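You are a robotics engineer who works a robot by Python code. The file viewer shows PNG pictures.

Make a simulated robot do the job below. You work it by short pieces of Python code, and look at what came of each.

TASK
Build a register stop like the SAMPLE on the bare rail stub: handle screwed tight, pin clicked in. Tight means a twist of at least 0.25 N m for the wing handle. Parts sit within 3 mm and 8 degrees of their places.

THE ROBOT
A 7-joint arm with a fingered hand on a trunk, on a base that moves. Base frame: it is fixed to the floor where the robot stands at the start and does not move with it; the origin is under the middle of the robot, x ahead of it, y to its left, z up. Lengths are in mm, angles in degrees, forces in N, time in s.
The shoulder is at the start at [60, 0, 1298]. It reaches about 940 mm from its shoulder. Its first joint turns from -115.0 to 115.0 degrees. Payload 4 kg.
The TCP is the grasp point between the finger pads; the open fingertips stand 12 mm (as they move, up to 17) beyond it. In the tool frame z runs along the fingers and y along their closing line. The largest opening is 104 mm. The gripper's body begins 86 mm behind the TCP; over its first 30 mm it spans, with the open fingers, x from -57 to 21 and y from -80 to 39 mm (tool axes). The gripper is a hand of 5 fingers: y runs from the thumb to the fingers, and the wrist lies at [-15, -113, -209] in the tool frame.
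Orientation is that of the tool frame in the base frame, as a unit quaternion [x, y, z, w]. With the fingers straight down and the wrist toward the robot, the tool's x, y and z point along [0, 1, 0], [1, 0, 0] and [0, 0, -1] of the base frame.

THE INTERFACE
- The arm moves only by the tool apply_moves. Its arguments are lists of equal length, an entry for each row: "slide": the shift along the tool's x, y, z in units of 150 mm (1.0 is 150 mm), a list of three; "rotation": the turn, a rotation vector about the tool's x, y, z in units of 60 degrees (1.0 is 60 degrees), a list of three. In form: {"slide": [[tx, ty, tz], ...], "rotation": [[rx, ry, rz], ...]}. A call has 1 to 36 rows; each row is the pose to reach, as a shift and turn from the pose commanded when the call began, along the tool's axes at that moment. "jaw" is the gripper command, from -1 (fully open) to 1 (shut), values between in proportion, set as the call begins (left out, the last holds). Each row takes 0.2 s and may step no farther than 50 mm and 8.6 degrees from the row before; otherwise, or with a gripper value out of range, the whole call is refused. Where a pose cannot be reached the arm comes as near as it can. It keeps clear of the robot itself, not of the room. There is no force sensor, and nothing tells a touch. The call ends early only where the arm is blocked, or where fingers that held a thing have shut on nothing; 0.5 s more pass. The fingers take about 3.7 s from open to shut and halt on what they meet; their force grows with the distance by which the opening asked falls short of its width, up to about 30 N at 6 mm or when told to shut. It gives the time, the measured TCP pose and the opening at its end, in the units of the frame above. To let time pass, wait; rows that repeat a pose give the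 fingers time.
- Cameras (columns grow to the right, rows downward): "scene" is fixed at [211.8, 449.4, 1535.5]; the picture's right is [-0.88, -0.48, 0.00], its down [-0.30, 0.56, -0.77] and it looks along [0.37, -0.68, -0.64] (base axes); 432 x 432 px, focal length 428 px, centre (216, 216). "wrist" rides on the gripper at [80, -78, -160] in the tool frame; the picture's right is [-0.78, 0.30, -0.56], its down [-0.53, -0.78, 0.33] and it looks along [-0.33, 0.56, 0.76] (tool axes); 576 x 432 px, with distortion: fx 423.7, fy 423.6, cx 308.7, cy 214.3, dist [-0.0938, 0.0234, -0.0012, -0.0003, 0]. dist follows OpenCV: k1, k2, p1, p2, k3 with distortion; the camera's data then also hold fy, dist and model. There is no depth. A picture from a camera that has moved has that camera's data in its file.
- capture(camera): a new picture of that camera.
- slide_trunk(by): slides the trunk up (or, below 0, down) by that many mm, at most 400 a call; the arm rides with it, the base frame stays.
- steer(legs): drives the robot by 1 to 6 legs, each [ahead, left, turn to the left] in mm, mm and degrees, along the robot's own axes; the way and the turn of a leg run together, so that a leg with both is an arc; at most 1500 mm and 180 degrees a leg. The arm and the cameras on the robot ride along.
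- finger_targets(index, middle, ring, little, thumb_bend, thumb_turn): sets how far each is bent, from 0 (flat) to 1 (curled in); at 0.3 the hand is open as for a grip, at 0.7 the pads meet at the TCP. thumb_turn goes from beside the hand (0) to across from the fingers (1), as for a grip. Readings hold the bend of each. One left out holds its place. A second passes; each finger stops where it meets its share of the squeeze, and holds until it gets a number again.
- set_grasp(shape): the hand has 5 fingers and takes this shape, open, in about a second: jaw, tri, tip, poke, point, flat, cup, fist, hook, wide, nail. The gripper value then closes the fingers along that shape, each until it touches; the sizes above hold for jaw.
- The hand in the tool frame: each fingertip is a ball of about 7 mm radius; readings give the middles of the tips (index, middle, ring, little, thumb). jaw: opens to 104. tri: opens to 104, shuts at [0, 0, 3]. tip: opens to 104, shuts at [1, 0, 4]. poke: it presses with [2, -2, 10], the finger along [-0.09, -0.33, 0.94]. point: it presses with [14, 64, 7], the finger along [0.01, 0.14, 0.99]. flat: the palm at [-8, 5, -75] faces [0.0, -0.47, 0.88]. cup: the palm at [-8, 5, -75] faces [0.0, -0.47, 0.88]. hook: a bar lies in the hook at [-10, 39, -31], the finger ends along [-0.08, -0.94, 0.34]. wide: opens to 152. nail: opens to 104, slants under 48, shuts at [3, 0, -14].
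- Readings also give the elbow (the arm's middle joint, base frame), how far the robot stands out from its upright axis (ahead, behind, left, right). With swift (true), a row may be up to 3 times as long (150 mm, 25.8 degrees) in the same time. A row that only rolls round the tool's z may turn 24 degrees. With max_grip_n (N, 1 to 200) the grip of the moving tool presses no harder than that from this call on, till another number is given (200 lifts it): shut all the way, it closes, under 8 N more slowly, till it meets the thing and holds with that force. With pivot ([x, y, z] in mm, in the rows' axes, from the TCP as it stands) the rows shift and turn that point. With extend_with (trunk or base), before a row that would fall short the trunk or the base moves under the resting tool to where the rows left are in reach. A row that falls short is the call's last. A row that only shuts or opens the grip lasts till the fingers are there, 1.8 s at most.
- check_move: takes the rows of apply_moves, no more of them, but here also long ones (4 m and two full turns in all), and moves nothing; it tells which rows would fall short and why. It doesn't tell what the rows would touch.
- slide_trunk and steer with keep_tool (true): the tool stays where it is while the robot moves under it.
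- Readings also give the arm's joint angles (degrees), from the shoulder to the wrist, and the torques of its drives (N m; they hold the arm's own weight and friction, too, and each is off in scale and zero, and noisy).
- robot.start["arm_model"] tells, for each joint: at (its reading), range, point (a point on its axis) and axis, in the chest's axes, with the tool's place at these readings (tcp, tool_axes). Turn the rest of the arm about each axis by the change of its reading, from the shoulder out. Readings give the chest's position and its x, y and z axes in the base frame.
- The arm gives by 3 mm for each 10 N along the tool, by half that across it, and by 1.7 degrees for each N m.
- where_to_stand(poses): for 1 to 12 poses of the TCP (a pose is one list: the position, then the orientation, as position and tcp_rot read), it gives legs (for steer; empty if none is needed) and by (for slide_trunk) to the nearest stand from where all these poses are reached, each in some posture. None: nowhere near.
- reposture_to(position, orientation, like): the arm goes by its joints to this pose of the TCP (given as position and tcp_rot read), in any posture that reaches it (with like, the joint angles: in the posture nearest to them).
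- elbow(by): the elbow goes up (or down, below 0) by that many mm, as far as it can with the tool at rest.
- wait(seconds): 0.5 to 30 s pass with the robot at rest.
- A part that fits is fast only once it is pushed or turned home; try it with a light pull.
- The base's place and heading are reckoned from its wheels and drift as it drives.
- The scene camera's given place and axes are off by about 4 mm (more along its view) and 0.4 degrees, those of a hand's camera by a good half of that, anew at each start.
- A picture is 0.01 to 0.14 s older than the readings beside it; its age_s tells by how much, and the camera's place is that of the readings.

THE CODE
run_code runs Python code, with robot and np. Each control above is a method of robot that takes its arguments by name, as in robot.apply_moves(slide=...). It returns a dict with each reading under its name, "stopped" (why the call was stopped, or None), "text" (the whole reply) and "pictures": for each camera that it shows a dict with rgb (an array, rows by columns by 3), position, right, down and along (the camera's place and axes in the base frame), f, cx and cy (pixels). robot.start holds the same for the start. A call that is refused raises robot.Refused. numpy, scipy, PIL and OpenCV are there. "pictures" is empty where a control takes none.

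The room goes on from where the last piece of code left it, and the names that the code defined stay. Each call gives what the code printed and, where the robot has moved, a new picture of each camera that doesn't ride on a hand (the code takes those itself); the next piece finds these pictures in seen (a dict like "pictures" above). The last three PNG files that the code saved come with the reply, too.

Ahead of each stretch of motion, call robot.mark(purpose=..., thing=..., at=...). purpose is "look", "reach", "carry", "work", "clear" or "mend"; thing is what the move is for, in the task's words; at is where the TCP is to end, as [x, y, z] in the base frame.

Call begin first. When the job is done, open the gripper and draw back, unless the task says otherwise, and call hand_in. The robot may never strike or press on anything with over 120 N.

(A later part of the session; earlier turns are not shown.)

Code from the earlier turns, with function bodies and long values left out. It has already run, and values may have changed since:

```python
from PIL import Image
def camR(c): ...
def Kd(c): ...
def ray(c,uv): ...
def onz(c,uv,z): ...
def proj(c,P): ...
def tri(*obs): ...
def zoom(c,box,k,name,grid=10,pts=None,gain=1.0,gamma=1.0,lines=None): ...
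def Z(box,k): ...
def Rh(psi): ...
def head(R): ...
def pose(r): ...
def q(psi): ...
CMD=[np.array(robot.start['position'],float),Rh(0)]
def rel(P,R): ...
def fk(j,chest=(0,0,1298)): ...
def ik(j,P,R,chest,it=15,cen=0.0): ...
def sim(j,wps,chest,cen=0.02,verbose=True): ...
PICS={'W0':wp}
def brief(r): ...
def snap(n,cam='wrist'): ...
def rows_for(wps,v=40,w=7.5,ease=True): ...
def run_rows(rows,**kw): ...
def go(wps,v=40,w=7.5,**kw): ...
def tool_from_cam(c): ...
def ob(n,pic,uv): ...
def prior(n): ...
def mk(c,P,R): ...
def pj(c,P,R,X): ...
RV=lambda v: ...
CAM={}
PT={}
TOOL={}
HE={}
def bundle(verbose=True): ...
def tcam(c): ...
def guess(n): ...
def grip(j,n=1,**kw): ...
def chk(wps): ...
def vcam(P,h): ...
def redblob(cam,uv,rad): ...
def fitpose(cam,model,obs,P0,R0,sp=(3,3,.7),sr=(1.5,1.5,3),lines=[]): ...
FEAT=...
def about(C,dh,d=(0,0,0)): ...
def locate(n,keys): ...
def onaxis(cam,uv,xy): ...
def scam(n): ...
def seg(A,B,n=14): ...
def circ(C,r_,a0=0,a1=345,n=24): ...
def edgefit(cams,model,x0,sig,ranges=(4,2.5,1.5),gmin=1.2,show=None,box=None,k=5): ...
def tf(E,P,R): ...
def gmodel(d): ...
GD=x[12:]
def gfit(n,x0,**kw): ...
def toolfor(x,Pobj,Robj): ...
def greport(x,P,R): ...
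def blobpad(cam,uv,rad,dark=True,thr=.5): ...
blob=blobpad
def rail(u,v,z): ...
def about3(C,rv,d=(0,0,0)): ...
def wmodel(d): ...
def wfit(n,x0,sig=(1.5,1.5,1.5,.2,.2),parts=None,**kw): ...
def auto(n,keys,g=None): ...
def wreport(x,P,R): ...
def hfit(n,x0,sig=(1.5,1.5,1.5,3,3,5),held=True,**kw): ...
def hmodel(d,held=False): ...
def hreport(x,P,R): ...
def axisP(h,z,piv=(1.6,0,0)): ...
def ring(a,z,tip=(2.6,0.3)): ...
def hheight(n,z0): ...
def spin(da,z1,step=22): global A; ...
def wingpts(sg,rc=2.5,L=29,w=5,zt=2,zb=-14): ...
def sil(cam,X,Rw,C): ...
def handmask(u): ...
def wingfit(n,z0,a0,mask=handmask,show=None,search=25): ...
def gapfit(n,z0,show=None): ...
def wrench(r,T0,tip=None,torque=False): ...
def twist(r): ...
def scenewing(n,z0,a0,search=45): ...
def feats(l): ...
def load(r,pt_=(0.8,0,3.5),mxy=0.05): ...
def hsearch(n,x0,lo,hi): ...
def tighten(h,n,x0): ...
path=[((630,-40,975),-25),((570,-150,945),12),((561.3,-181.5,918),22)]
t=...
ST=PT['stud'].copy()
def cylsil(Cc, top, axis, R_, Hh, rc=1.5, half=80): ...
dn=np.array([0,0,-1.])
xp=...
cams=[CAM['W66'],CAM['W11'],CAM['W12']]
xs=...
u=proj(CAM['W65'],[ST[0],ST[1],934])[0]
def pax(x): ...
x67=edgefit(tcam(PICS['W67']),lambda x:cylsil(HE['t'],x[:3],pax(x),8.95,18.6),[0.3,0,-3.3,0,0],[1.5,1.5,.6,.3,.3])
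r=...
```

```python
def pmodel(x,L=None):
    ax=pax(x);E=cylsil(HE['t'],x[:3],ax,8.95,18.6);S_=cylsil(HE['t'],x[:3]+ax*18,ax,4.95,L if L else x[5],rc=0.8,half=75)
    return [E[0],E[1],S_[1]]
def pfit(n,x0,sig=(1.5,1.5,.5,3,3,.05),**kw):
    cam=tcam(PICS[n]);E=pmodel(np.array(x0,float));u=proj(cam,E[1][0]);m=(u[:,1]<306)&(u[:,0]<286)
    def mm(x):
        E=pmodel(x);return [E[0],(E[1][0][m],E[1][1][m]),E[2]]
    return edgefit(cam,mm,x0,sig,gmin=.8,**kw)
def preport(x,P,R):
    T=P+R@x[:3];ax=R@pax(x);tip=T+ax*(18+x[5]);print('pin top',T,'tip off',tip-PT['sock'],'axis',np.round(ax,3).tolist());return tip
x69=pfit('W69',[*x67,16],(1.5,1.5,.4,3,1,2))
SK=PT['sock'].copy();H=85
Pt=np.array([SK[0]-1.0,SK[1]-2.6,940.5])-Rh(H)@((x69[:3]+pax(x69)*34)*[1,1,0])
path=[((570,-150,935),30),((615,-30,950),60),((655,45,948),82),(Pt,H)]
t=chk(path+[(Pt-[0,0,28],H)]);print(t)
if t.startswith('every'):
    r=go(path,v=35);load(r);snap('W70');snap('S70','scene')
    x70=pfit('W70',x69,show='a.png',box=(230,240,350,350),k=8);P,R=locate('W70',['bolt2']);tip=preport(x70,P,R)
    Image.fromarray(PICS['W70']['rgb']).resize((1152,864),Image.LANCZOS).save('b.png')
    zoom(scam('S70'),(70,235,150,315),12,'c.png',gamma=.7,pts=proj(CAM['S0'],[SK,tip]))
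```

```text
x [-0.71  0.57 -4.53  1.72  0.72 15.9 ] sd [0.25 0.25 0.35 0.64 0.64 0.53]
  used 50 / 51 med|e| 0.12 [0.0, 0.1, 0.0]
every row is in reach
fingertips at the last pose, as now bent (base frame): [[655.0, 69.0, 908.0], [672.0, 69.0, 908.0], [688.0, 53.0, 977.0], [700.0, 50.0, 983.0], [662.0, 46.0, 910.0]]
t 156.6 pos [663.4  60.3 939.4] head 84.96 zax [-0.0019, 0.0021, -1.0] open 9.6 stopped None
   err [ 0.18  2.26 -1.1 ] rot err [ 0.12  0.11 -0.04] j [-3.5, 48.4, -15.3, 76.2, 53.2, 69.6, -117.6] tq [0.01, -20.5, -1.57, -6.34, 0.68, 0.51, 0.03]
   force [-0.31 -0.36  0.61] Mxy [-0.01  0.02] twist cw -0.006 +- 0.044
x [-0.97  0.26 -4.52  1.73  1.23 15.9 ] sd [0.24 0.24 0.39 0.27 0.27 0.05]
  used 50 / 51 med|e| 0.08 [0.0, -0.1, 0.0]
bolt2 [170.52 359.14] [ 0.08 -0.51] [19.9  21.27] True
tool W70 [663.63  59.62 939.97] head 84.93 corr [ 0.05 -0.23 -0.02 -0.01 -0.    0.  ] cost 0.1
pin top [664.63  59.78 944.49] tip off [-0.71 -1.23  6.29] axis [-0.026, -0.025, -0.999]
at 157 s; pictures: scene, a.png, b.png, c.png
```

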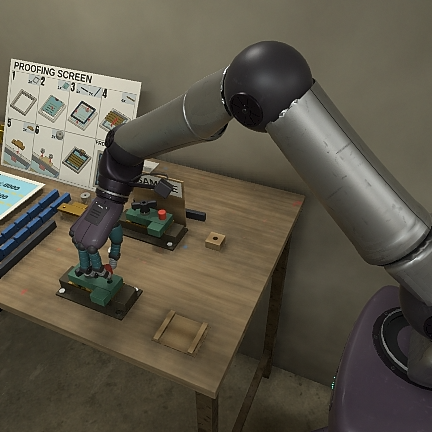

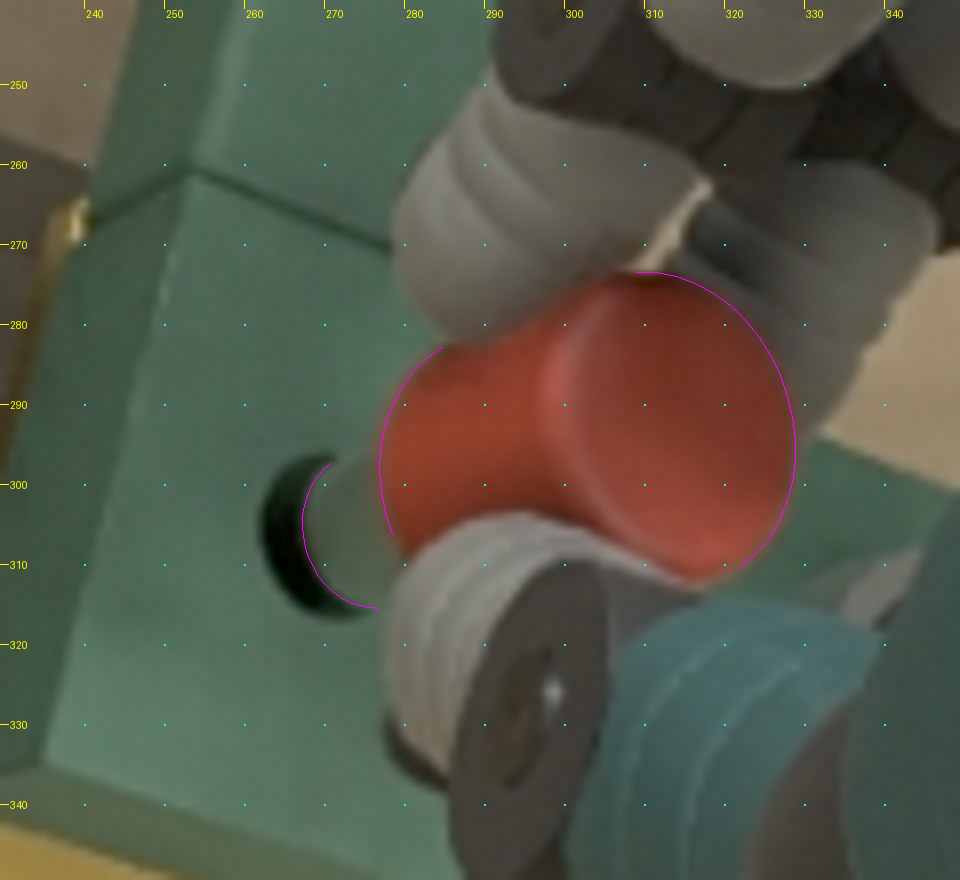

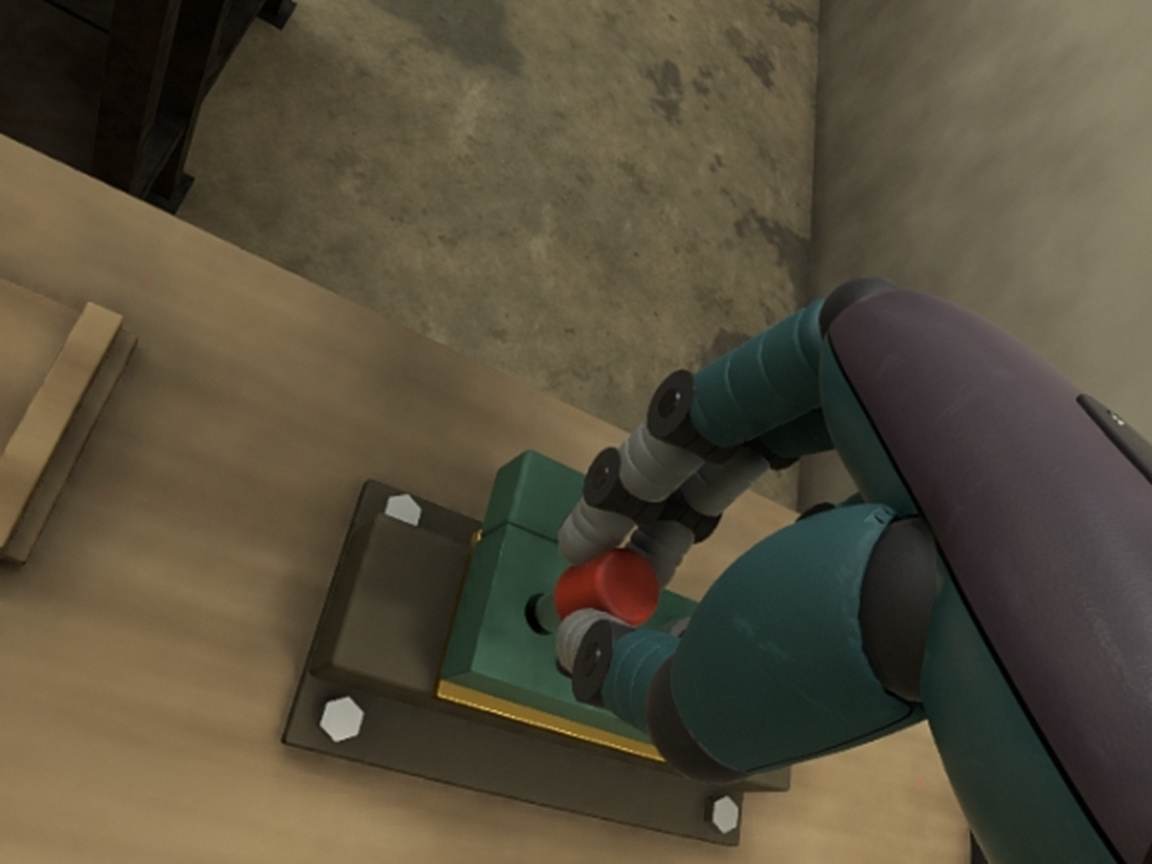

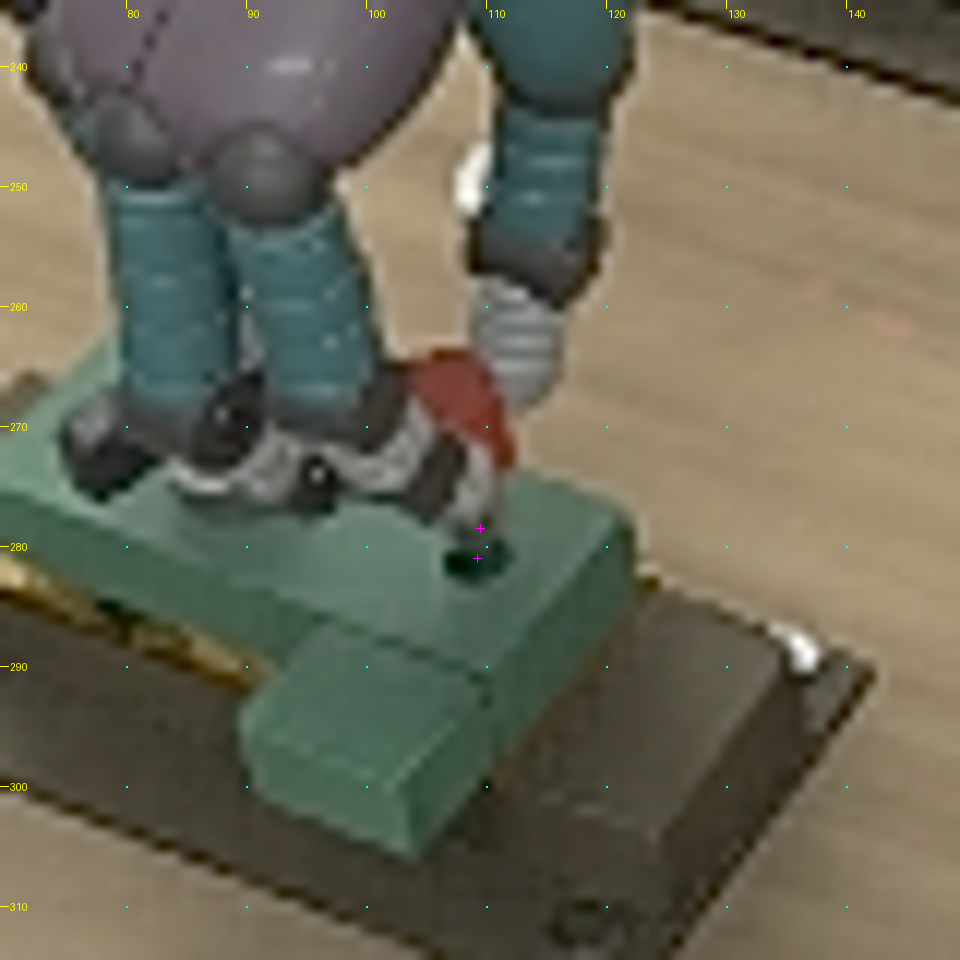

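```python
def sockfit(n):
    return edgefit(CAM[n],lambda x:[circ((x[0],x[1],904.3),5.42,140,295,24)],SK[:2],[1.5,1.5],gmin=.8)
xs_=sockfit('W70');SK[:2]=xs_;PT['sock']=SK.copy();e=SK-tip;print(e)
ax=R@pax(x70);rv=np.degrees(np.cross(ax,[0,0,-1]))*0.8;print(rv)
r=go([about3(tip,rv,(e[0],e[1],-5))]);snap('W71')
x71=pfit('W71',x70);P,R=locate('W71',['bolt2']);tip=preport(x71,P,R);e=SK-tip;n='W71'
if np.hypot(*e[:2])<0.9:
    r=go([(CMD[0]+[e[0]*.8,e[1]*.8,-1],CMD[1]),(CMD[0]+[e[0]*.8,e[1]*.8,-10],CMD[1])],v=3);load(r);snap('W72');n='W72'
    P,R=locate('W72',['bolt2']);tip=preport(x71,P,R)
zoom(CAM[n],(230,240,350,350),8,'a.png',gamma=.7,lines=[proj(tcam(PICS[n]),e_[0]) for e_ in pmodel(x71)])
```

```text
x [664.67  60.22] sd [0.06 0.07]
  used 24 / 24 med|e| 0.09 [-0.0]
[ 0.91  1.29 -6.29]
[ 1.15 -1.18  0.  ]
t 157.5 pos [663.1  58.4 936. ] head 84.85 zax [0.0186, 0.0132, -0.9997] open 10.2 stopped None
   err [-0.42 -0.33  0.54] rot err [-0.39  0.11 -0.16] j [-2.9, 48.4, -14.6, 77.4, 54.2, 68.2, -119.7] tq [0.32, -20.38, -0.9, -6.26, 0.84, 0.37, 0.01]
x [-2.03  1.19 -4.05  3.82  4.06 15.91] sd [0.25 0.26 0.4  0.3  0.32 0.05]
  used 49 / 50 med|e| 0.15 [-0.2, -0.2, 0.1]
bolt2 [170.78 359.05] [0.47 0.62] [20.4  21.76] True
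tool W71 [663.47  59.52 935.47] head 84.91 corr [-0.3   0.19 -0.05  0.01  0.01 -0.01] cost 0.3
pin top [665.52  60.47 939.58] tip off [-1.11 -1.32  1.44] axis [-0.058, -0.046, -0.997]
at 157 s; pictures: scene, a.png
```

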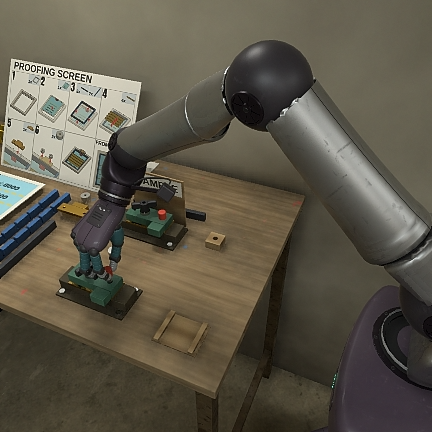

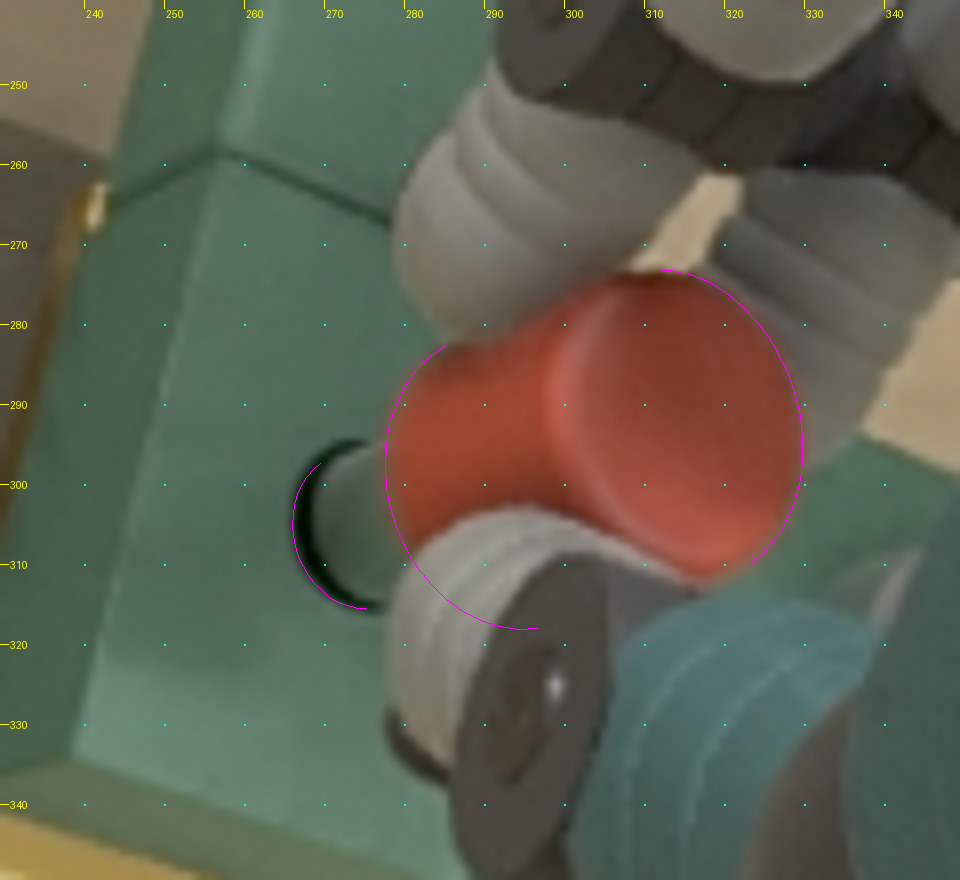

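```python
def headfit(n,x0,**kw):
    cam=tcam(PICS[n]);u=proj(cam,pmodel(np.array(x0,float))[1][0]);m=(u[:,1]<306)&(u[:,0]<286)
    def mm(x):
        E=pmodel(x);return [E[0],(E[1][0][m],E[1][1][m])]
    return edgefit(cam,mm,x0,(.7,.7,1.5,1,1,.05),gmin=.8,**kw)
x71=headfit('W71',x70);tip=preport(x71,*TOOL['W71'])
r=go([(CMD[0]+[0,0,-11],CMD[1])],v=3);L=load(r);snap('W72')
x72=headfit('W72',x71,show='a.png',box=(230,240,350,350),k=8);P,R=locate('W72',['bolt2']);tip=preport(x72,P,R)
```

```text
x [-1.17  0.49 -4.81  1.57  1.12 15.9 ] sd [0.35 0.32 0.53 0.77 0.67 0.05]
  used 29 / 30 med|e| 0.09 [0.0, -0.0]
pin top [664.59  59.84 940.31] tip off [-0.19 -0.78  2.09] axis [-0.003, -0.012, -1.0]
t 158.9 pos [664.   60.4 926.4] head 84.97 zax [0.0207, 0.0151, -0.9997] open 10.3 stopped None
   err [0.48 1.67 1.94] rot err [-0.29 -0.01 -0.05] j [-2.7, 49.2, -14.2, 77.4, 54.5, 67.4, -120.4] tq [0.32, -18.55, -0.82, -5.32, 0.6, 0.16, -0.05]
   force [ 0.84  0.67 -3.82] Mxy [0.01 0.  ] twist cw -0.021 +- 0.044
x [-0.8   0.32 -5.69  2.01  1.54 15.9 ] sd [0.34 0.31 0.52 0.77 0.68 0.05]
  used 30 / 31 med|e| 0.09 [0.0, 0.0]
bolt2 [175.48 358.47] [ 0.49 -0.71] [20.91 22.45] True
tool W72 [663.72  59.99 926.22] head 84.94 corr [-0.08 -0.36 -0.08 -0.01  0.    0.  ] cost 0.3
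pin top [664.43  60.15 931.93] tip off [-0.54 -0.67 -6.29] axis [-0.009, -0.018, -1.0]
at 159 s; pictures: scene, a.png
```

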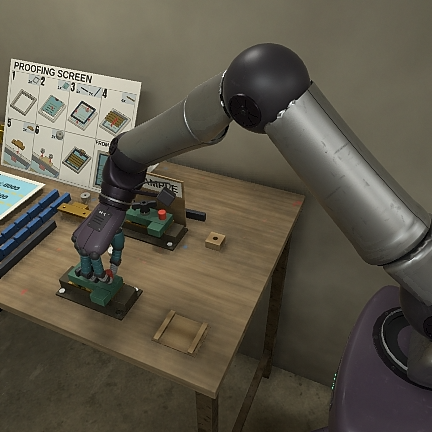

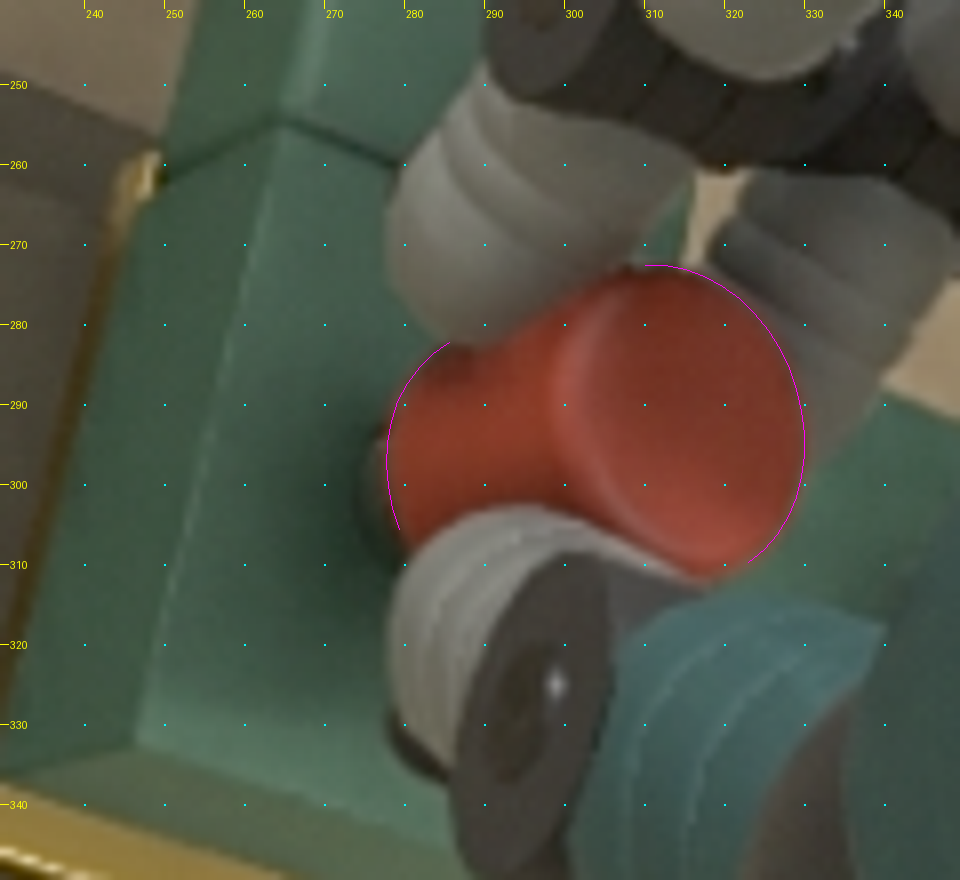

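```python
robot.mark(purpose='work',thing='pin',at=[663.7,60,916.5])
r=go([(CMD[0]+[0.1,0,-10],CMD[1])],v=2.5,jaw=1,max_grip_n=28);L=load(r);snap('W73');print(r['fingertips'])
x73=headfit('W73',x72,show='a.png',box=(230,240,350,350),k=8);P,R=locate('W73',['bolt2']);tip=preport(x73,P,R)
```

```text
t 160.3 pos [662.9  58.8 920.9] head 84.85 zax [0.0208, 0.0171, -0.9996] open 8.2 stopped None
   err [-0.72  0.07  6.44] rot err [-0.17 -0.01 -0.16] j [-2.4, 49.8, -13.9, 77.5, 54.8, 66.8, -121.0] tq [-0.72, -13.31, -0.49, -3.3, -0.12, -0.52, -0.1]
   force [  1.75   1.94 -13.78] Mxy [-0.02  0.02] twist cw 0.014 +- 0.044
[[9.5, 9.4, 3.4], [-9.8, 11.6, 3.1], [-25.2, -4.1, -65.3], [-37.1, -5.7, -71.5], [-1.6, -11.3, 1.9]]
x [-0.74  0.74 -6.78  2.3   1.28 15.9 ] sd [0.34 0.31 0.51 0.83 0.7  0.05]
  used 30 / 31 med|e| 0.08 [-0.0, 0.0]
bolt2 [179.06 357.89] [0.41 1.57] [21.3  22.89] True
tool W73 [663.59  59.76 921.16] head 84.80 corr [-0.42  0.58 -0.03  0.01  0.01 -0.01] cost 1.1
pin top [664.23  60.31 927.98] tip off [ -0.53  -0.63 -10.24] axis [-0.003, -0.021, -1.0]
at 160 s; pictures: scene, a.png
```

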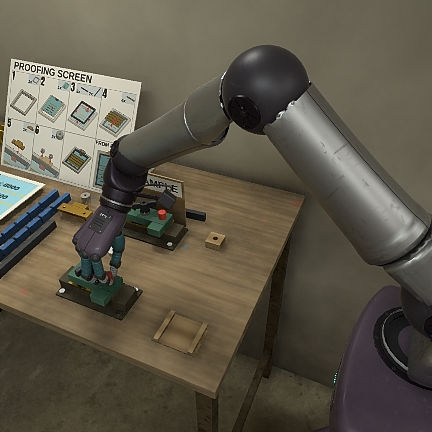

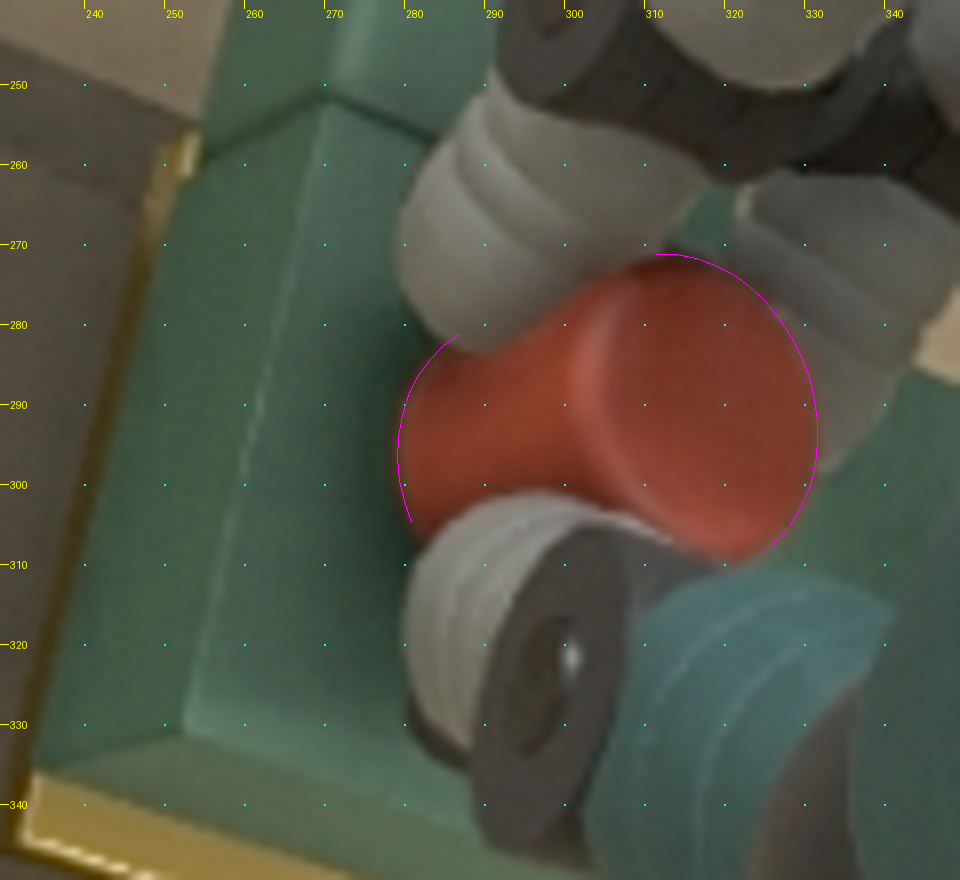

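```python
r=go([(CMD[0]+[0.1,0,-6],CMD[1])],v=2);L=load(r);snap('W74');print(r['fingertips'])
x74=headfit('W74',x73,show='a.png',box=(230,240,350,350),k=8);P,R=locate('W74',['bolt2']);tip=preport(x74,P,R)
```

```text
t 161.8 pos [663.6  59.3 916.4] head 84.97 zax [0.0248, 0.0169, -0.9996] open 8.1 stopped None
   err [-0.12  0.57  7.94] rot err [-0.18 -0.24 -0.05] j [-2.4, 50.4, -13.6, 77.3, 54.9, 66.4, -121.2] tq [-0.99, -12.25, -0.97, -2.77, -0.25, -1.3, -0.21]
   force [  4.02   1.84 -18.11] Mxy [-0.03 -0.  ] twist cw 0.058 +- 0.044
[[7.4, 8.9, 3.9], [-6.4, 10.1, 4.0], [-25.2, -4.1, -65.3], [-37.1, -5.7, -71.5], [-1.0, -13.3, 1.2]]
x [-1.29 -0.19 -6.1   1.69  2.19 15.9 ] sd [0.35 0.31 0.52 0.82 0.71 0.05]
  used 29 / 30 med|e| 0.11 [-0.0, 0.1]
bolt2 [180.42 359.11] [-0.58  1.51] [21.57 23.42] True
tool W74 [663.9   60.92 916.71] head 84.95 corr [-0.01  0.69  0.1   0.01  0.   -0.01] cost 0.9
pin top [665.01  60.51 922.83] tip off [ -0.21  -0.01 -15.39] axis [-0.016, -0.009, -1.0]
at 162 s; pictures: scene, a.png
```

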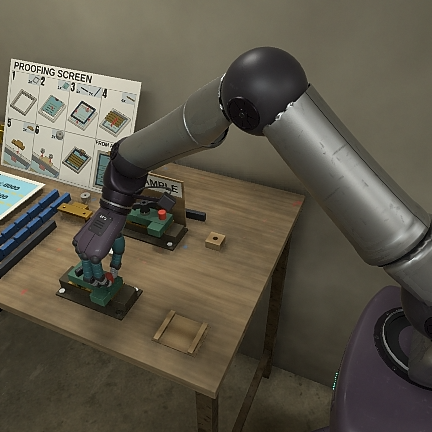

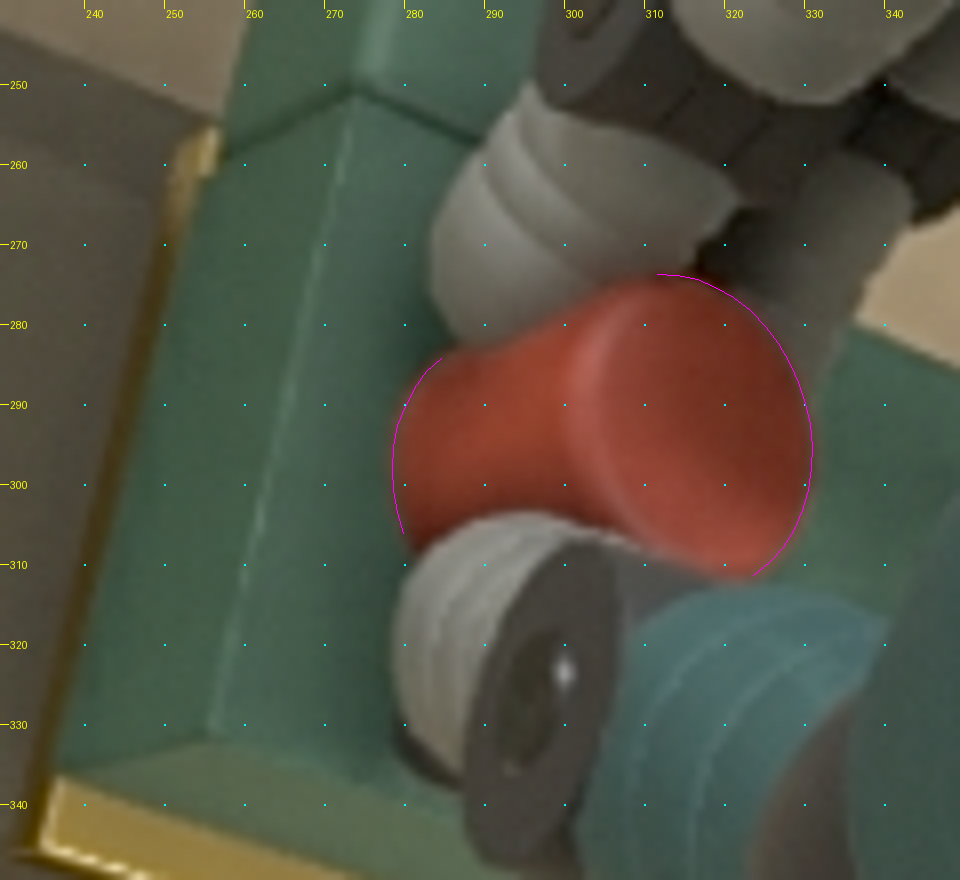

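```python
r=go([(CMD[0]+[0,0,-3],CMD[1])],v=2);L=load(r);snap('W75')
x75=headfit('W75',x74);P,R=locate('W75',['bolt2']);tip=preport(x75,P,R)
r=go([([CMD[0][0],CMD[0][1],920.5],CMD[1])],v=5);L=load(r);snap('W76')
x76=headfit('W76',x75,show='a.png',box=(230,240,350,350),k=8);P,R=locate('W76',['bolt2']);tip=preport(x76,P,R)
```

```text
t 162.5 pos [663.4  59.2 916.4] head 84.97 zax [0.0268, 0.0168, -0.9995] open 8.2 stopped None
   err [-0.32  0.47 10.94] rot err [-0.19 -0.36 -0.05] j [-2.3, 50.4, -13.5, 77.4, 54.9, 66.3, -121.3] tq [-0.03, -8.49, -0.72, -1.49, -0.59, -1.58, -0.33]
   force [  4.37   2.2  -23.78] Mxy [ 0.03 -0.01] twist cw -0.002 +- 0.044
x [-1.52 -0.32 -6.11  1.5   2.41 15.9 ] sd [0.36 0.31 0.53 0.84 0.7  0.05]
  used 27 / 29 med|e| 0.08 [-0.0, 0.0]
bolt2 [180.75 359.11] [-0.83  1.68] [21.56 23.5 ] True
tool W75 [663.69  60.88 916.65] head 84.94 corr [ 0.06  0.8   0.13  0.01  0.   -0.01] cost 1.2
pin top [665.02  60.32 922.79] tip off [ -0.27  -0.08 -15.43] axis [-0.018, -0.005, -1.0]
t 164.1 pos [663.   58.9 918. ] head 84.85 zax [0.0206, 0.0131, -0.9997] open 8.3 stopped None
   err [-0.72  0.17 -2.5 ] rot err [-0.4  -0.   -0.16] j [-2.9, 49.8, -14.6, 77.9, 55.2, 66.9, -121.4] tq [0.01, -24.0, -0.45, -6.47, 1.05, 1.74, 0.19]
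   force [-3.76  0.45  7.69] Mxy [0.   0.01] twist cw -0.066 +- 0.044
x [-1.38  0.96 -5.54  1.22  1.36 15.9 ] sd [0.35 0.33 0.54 0.83 0.69 0.05]
  used 29 / 29 med|e| 0.11 [-0.0, -0.1]
bolt2 [183.34 356.73] [1.06 0.32] [21.44 22.82] True
tool W76 [662.7   59.31 918.15] head 84.89 corr [-0.48 -0.02 -0.14  0.    0.01 -0.  ] cost 0.5
pin top [664.05  60.07 923.74] tip off [ -0.8   -0.35 -14.49] axis [-0.005, -0.006, -1.0]
at 164 s; pictures: scene, a.png
```

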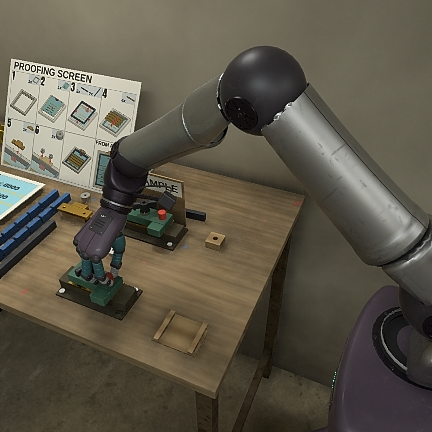

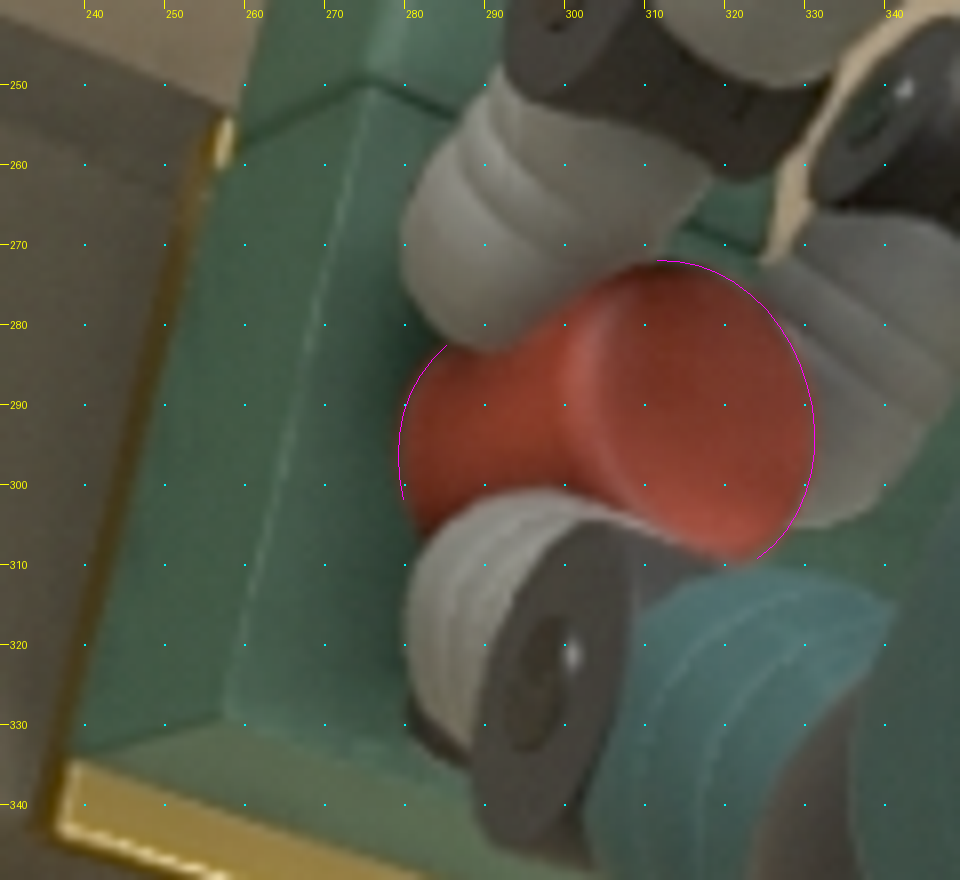

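```python
robot.mark(purpose='clear',thing='pin',at=[655,60,965])
r=go([([CMD[0][0],CMD[0][1],918],CMD[1])],jaw=0.35);load(r);print(r['fingertips'])
if r['opening']<28: r=grip(0.35);load(r)
snap('W77')
r=go([(CMD[0]+[0,0,28],85),((655,60,965),55)],v=20);snap('W78');snap('S78','scene')
Image.fromarray(PICS['W77']['rgb']).resize((1152,864),Image.LANCZOS).save('a.png')
Image.fromarray(PICS['W78']['rgb']).resize((1152,864),Image.LANCZOS).save('b.png')
```

```text
t 165.0 pos [662.8  60.4 917.7] head 85.08 zax [0.0167, 0.0153, -0.9997] open 31.4 stopped None
   err [-0.92  1.67 -0.3 ] rot err [-0.28  0.22  0.07] j [-2.9, 50.0, -14.6, 77.6, 55.2, 67.1, -121.3] tq [0.47, -20.44, -1.14, -6.07, 0.69, 0.41, 0.04]
   force [ 0.2  -0.08 -0.17] Mxy [-0.01  0.01] twist cw 0.016 +- 0.044
[[9.1, 23.6, 2.5], [-12.3, 22.5, 4.1], [-25.5, -5.9, -63.2], [-36.4, -8.3, -67.9], [-0.4, -24.4, 2.9]]
t 167.1 pos [655.4  61.6 965.6] head 54.83 zax [-0.007, 0.0043, -1.0] open 35.8 stopped None
   err [0.4 1.6 0.6] rot err [ 0.25  0.4  -0.17] j [-9.3, 37.8, -19.9, 91.7, 62.6, 50.6, -100.9] tq [0.33, -18.59, -1.51, -5.9, 0.73, 0.14, -0.04]
at 167 s; pictures: scene, a.png, b.png
```

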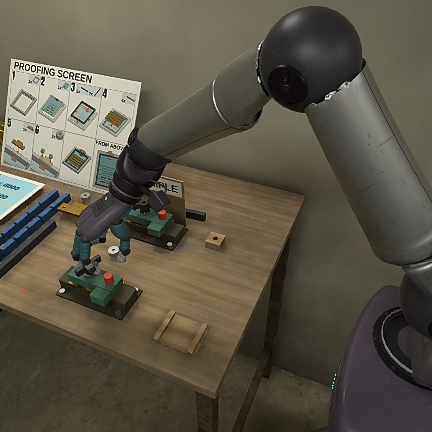

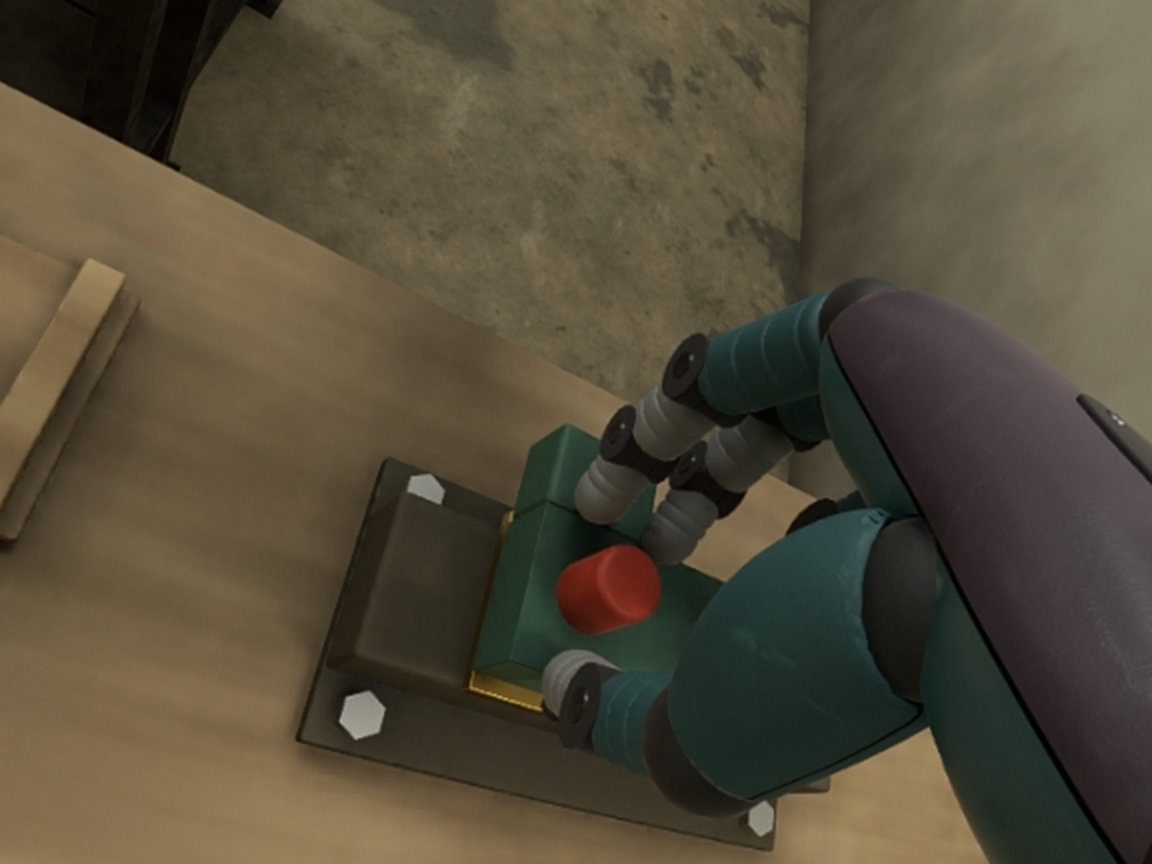

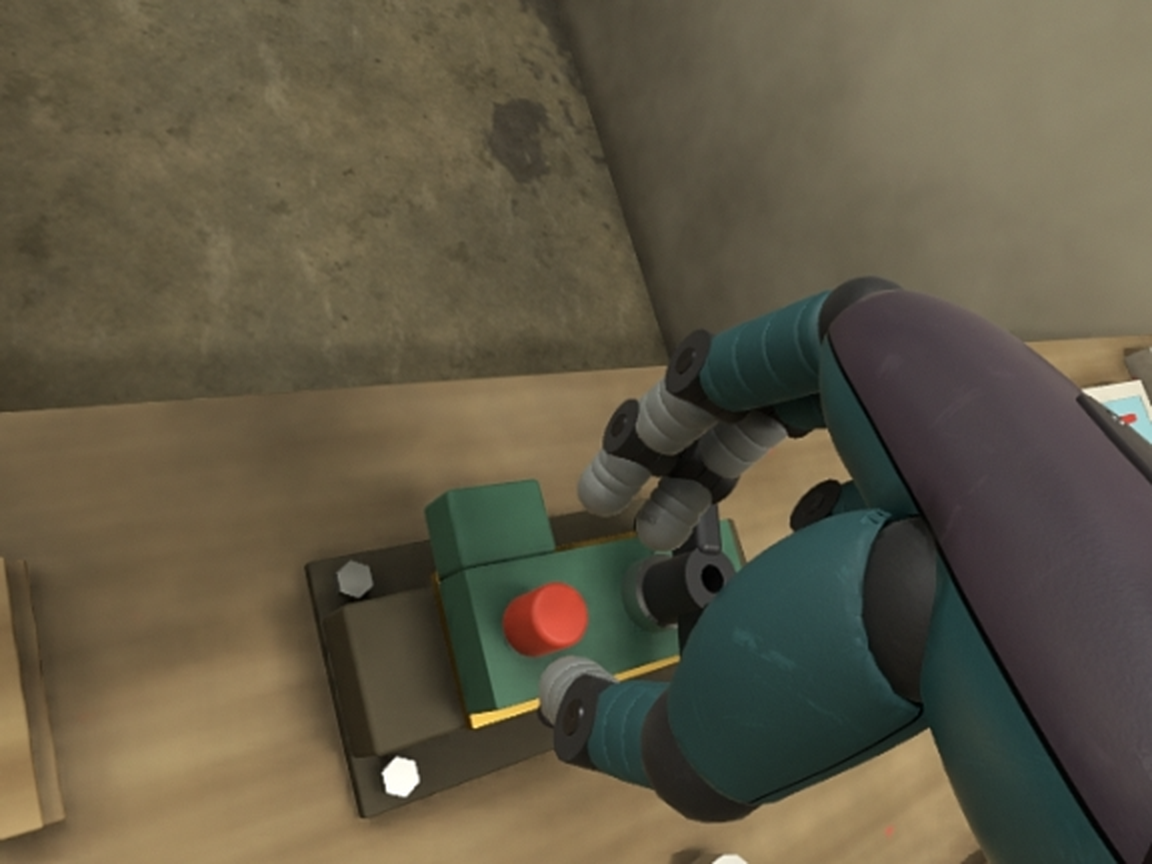

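```python
locate('W77',['bolt2']);locate('W78',['bolt2','bolt4'])
for n in ['W77','W78']:
    P,R=TOOL[n];Rg=R.T@Rh(90+3.3);p0=R.T@(np.array([ST[0],ST[1],904.3])-P)
    def m(x):
        Rb=RV(x[3:6])@Rg;L,Wn,Wf,Hh,ly,lx,_,_=GD
        E=[seg((52,-Wn,0),(60,-Wn,0),8),seg((L,-17,0),(L,17,0),20),seg((L,-17,Hh),(L,17,Hh)),seg((52,ly,.5),(58,ly,.5),6),seg((45,-Wn,Hh),(59,-Wn,Hh),8)]
        return tf(E,x[:3],Rb)+cylsil(HE['t'],x[:3]+Rb@[46,0,-x[6]],Rb[:,2],8.95,18.6)
    x=edgefit(tcam(PICS[n]),m,[*p0,0,0,0,18.3],[.6,.6,.4,.15,.15,.5,3],gmin=.8,show='a.png',box=(200,225,380,375),k=6);print(n,'pin top above block',x[6]-0.3)
acc=np.mean([robot.capture(camera='scene')['pictures']['scene']['rgb'].astype(float) for _ in range(4)],0);SC={**CAM['S0'],'rgb':acc}
cams=[CAM['W77'],CAM['W78'],SC]
edgefit(cams,lambda x,i:cylsil(cams[i]['position'],x[:3],dn,8.9,18.6),[SK[0],SK[1],922.5],[2,2,2])
cams=[CAM['W66'],CAM['W11'],CAM['W12'],SC]
edgefit(cams,lambda x,i:cylsil(cams[i]['position'],x[:3],dn,8.9,18.6),xs[:3],[2,2,2])
print('sample block top',tri((CAM['W11'],Z((270,0),7)(688,342)),(CAM['W12'],blob(PICS['W12'],(329,38),6)[0]))[0],onaxis(CAM['W11'],Z((270,0),7)(688,342),PT['shandle']+[27.9,2.4,0]))
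print('handle top',onaxis(CAM['W78'],blob(PICS['W78'],(356,288),10)[0],ST))
zoom(SC,(40,180,200,330),7,'b.png',gamma=.7,grid=0)
```

```text
bolt2 [180.71 357.14] [-1.32 -0.91] [21.4 22.9] True
tool W77 [663.67  59.85 918.59] head 85.03 corr [ 0.68 -0.19  0.14 -0.01 -0.01  0.01] cost 1.0
bolt2 [199.96 388.04] [-0.04 -0.29] [17.53 19.54] True
bolt4 [176.87 289.15] [ 0.48 -0.01] [16.57 16.96] True
tool W78 [654.94  61.32 965.02] head 54.83 corr [-0.17 -0.05  0.11 -0.01  0.01  0.02] cost 0.8
x [-46.1    7.5   15.27   0.34  -0.3   -0.44  19.49] sd [0.1  0.18 0.25 0.12 0.11 0.18 0.12]
  used 106 / 106 med|e| 0.20 [-0.2, -0.0, -0.2, 0.3, 0.1, 0.1, 0.2, -0.3, 0.3]
W77 pin top above block 19.192315331343018
x [-44.51  34.05  60.19   0.25  -0.2   -0.54  19.14] sd [0.16 0.17 0.31 0.13 0.13 0.21 0.15]
  used 100 / 106 med|e| 0.18 [0.9, 0.0, -0.1, 0.3, 1.2, 0.2, 0.2, -0.2, -0.2]
W78 pin top above block 18.843821393628136
x [664.57  60.77 923.52] sd [0.08 0.05 0.13]
  used 50 / 50 med|e| 0.20 [0.1, 0.3, -0.2, 0.7]
  used 50 / 50 med|e| 0.20 [0.4, 0.1, -0.2, -0.0]
  used 49 / 50 med|e| 0.11 [-0.4, -0.1, 0.1, -0.2]
x [ 683.43 -150.14  922.97] sd [0.05 0.05 0.05]
  used 50 / 50 med|e| 0.11 [-0.1, 0.1, -0.0, -0.2]
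  used 49 / 50 med|e| 0.20 [0.2, -0.3, 0.2, 0.0]
  used 49 / 50 med|e| 0.11 [-0.1, -0.0, -0.1, -0.4]
  used 48 / 50 med|e| 0.20 [-1.0, -0.1, 0.4, -0.2]
sample block top [ 757.3  -143.69  904.99] [ 757.28 -143.78  905.12]
handle top [710.89  62.85 934.83]
at 167 s; pictures: a.png, b.png
```

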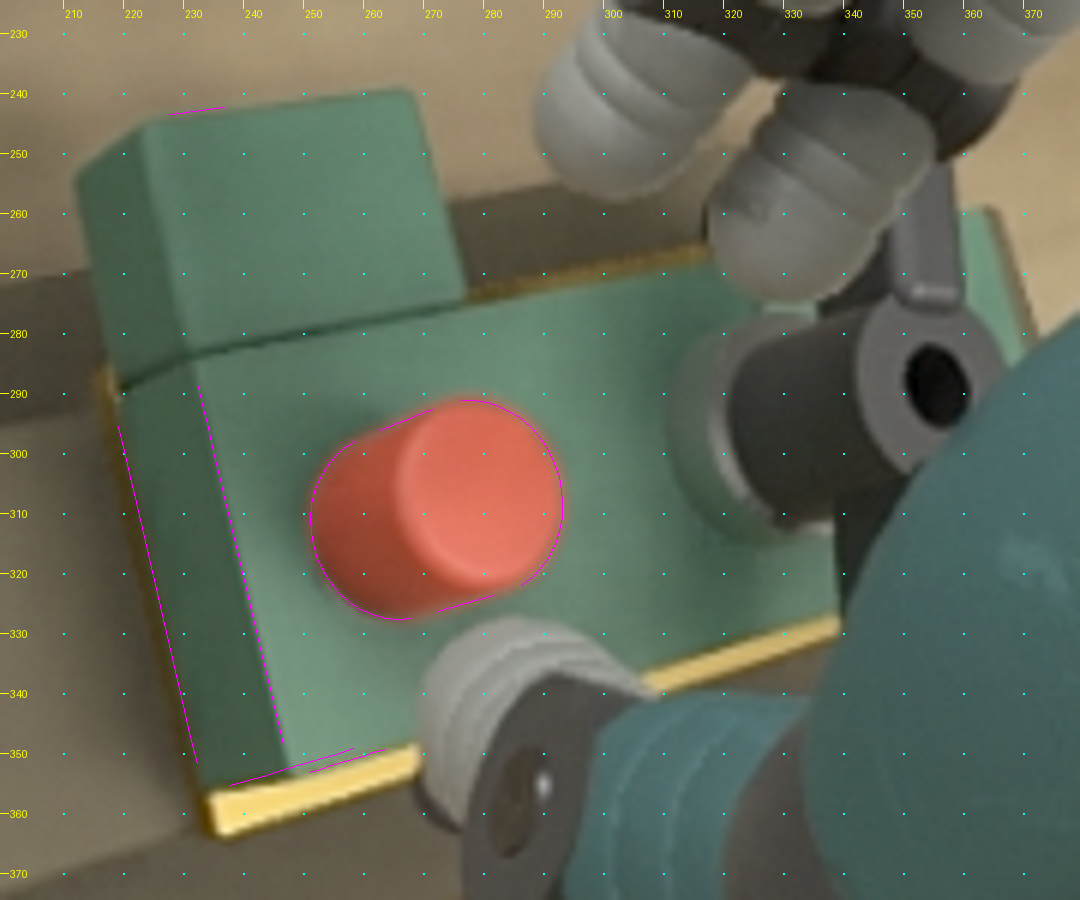

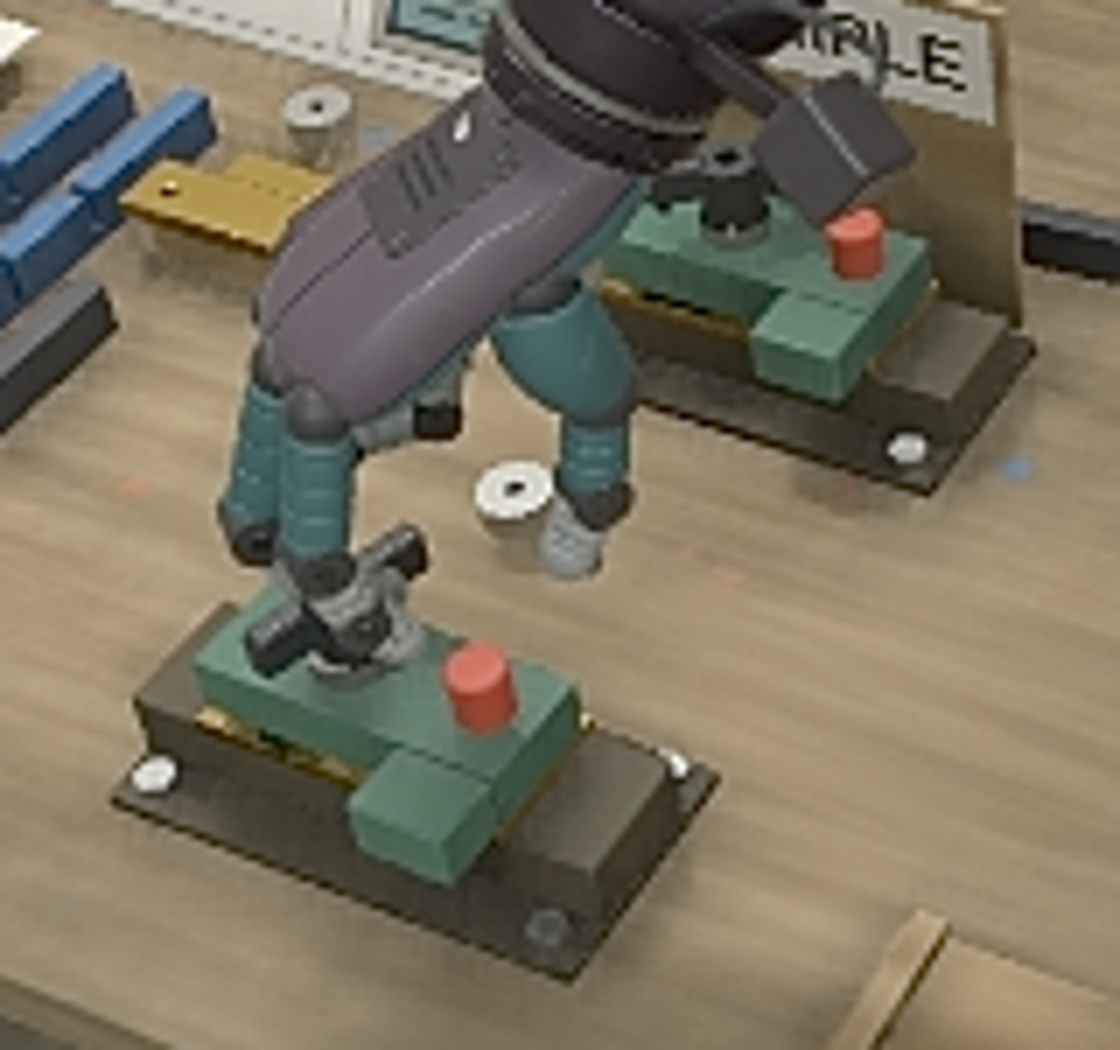

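```python
fd=np.array([-0.09,-0.33,0.94]);fd/=np.linalg.norm(fd);R0_=Rh(55);w_=np.cross(R0_@fd,dn);Rp=RV(np.degrees(w_/np.linalg.norm(w_)*np.arcsin(np.linalg.norm(w_))))@R0_
PP=np.array([2,-2,10.]);top=np.array([664.6,60.5,923.2])
def pressP(dz): return top+[-0.4,-1.5,dz]-Rp@PP
rows=[rel(pressP(d),Rp) for d in (8,-15)];t=robot.check_move(slide=[x[0] for x in rows],rotation=[x[1] for x in rows])['text'];print(t)
if t.startswith('every'):
    robot.mark(purpose='reach',thing='pin',at=list(pressP(0)))
    r=robot.set_grasp(shape='poke');brief(r)
    r=go([(pressP(7),Rp)],v=6,w=4,max_grip_n=200);load(r);print(r['fingertips']);snap('W79');snap('S79','scene')
    P,R=locate('W79',['bolt2','bolt4']);print('tip centre - pin top',P+R@np.array(r['fingertips'][0])-top)
    Image.fromarray(PICS['W79']['rgb']).resize((1152,864),Image.LANCZOS).save('a.png')
    zoom(scam('S79'),(60,225,150,315),10,'b.png',gamma=.7)
```

```text
every row is in reach
fingertips at the last pose, as now bent (base frame): [[672.0, 82.0, 923.0], [687.0, 72.0, 921.0], [676.0, 20.0, 965.0], [685.0, 10.0, 970.0], [652.0, 39.0, 908.0]]
t 168.7 pos [655.3  61.4 965.6] head 54.83 zax [-0.0057, 0.0018, -1.0] open 0.0 stopped None
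   err [0.3 1.4 0.6] rot err [ 0.1   0.33 -0.17] j [-9.3, 37.8, -19.8, 91.7, 62.6, 50.6, -101.0] tq [0.43, -18.3, -1.56, -6.23, 0.61, 0.17, -0.04]
t 170.5 pos [667.4  58.6 939.4] head 54.16 zax [0.1146, 0.3253, -0.9386] open 0.0 stopped None
   err [ 1.6   2.41 -0.68] rot err [0.19 0.01 0.13] j [6.0, 45.0, -9.1, 93.1, 82.2, 59.1, -122.9] tq [0.69, -18.98, -0.03, -5.54, 0.89, 0.79, -0.04]
   force [0.3 0.8 1.1] Mxy [ 0.04 -0.02] twist cw 0.000 +- 0.068
[[2.2, 1.5, 2.5], [-9.6, -3.1, -47.2], [-24.9, -7.3, -54.8], [-37.0, -8.8, -62.2], [6.6, -3.6, -41.3]]
bolt2 [199.74 443.47] [1.31 4.89] [18.77 37.11] False
bolt4 [158.53 323.55] [ 0.85 -2.29] [14.45 19.65] True
tool W79 [666.31  57.49 938.8 ] head 54.11 corr [-0.45 -0.9  -0.56 -0.02  0.01  0.01] cost 2.6
tip centre - pin top [ 1.01  0.17 13.95]
at 170 s; pictures: scene, a.png, b.png
```

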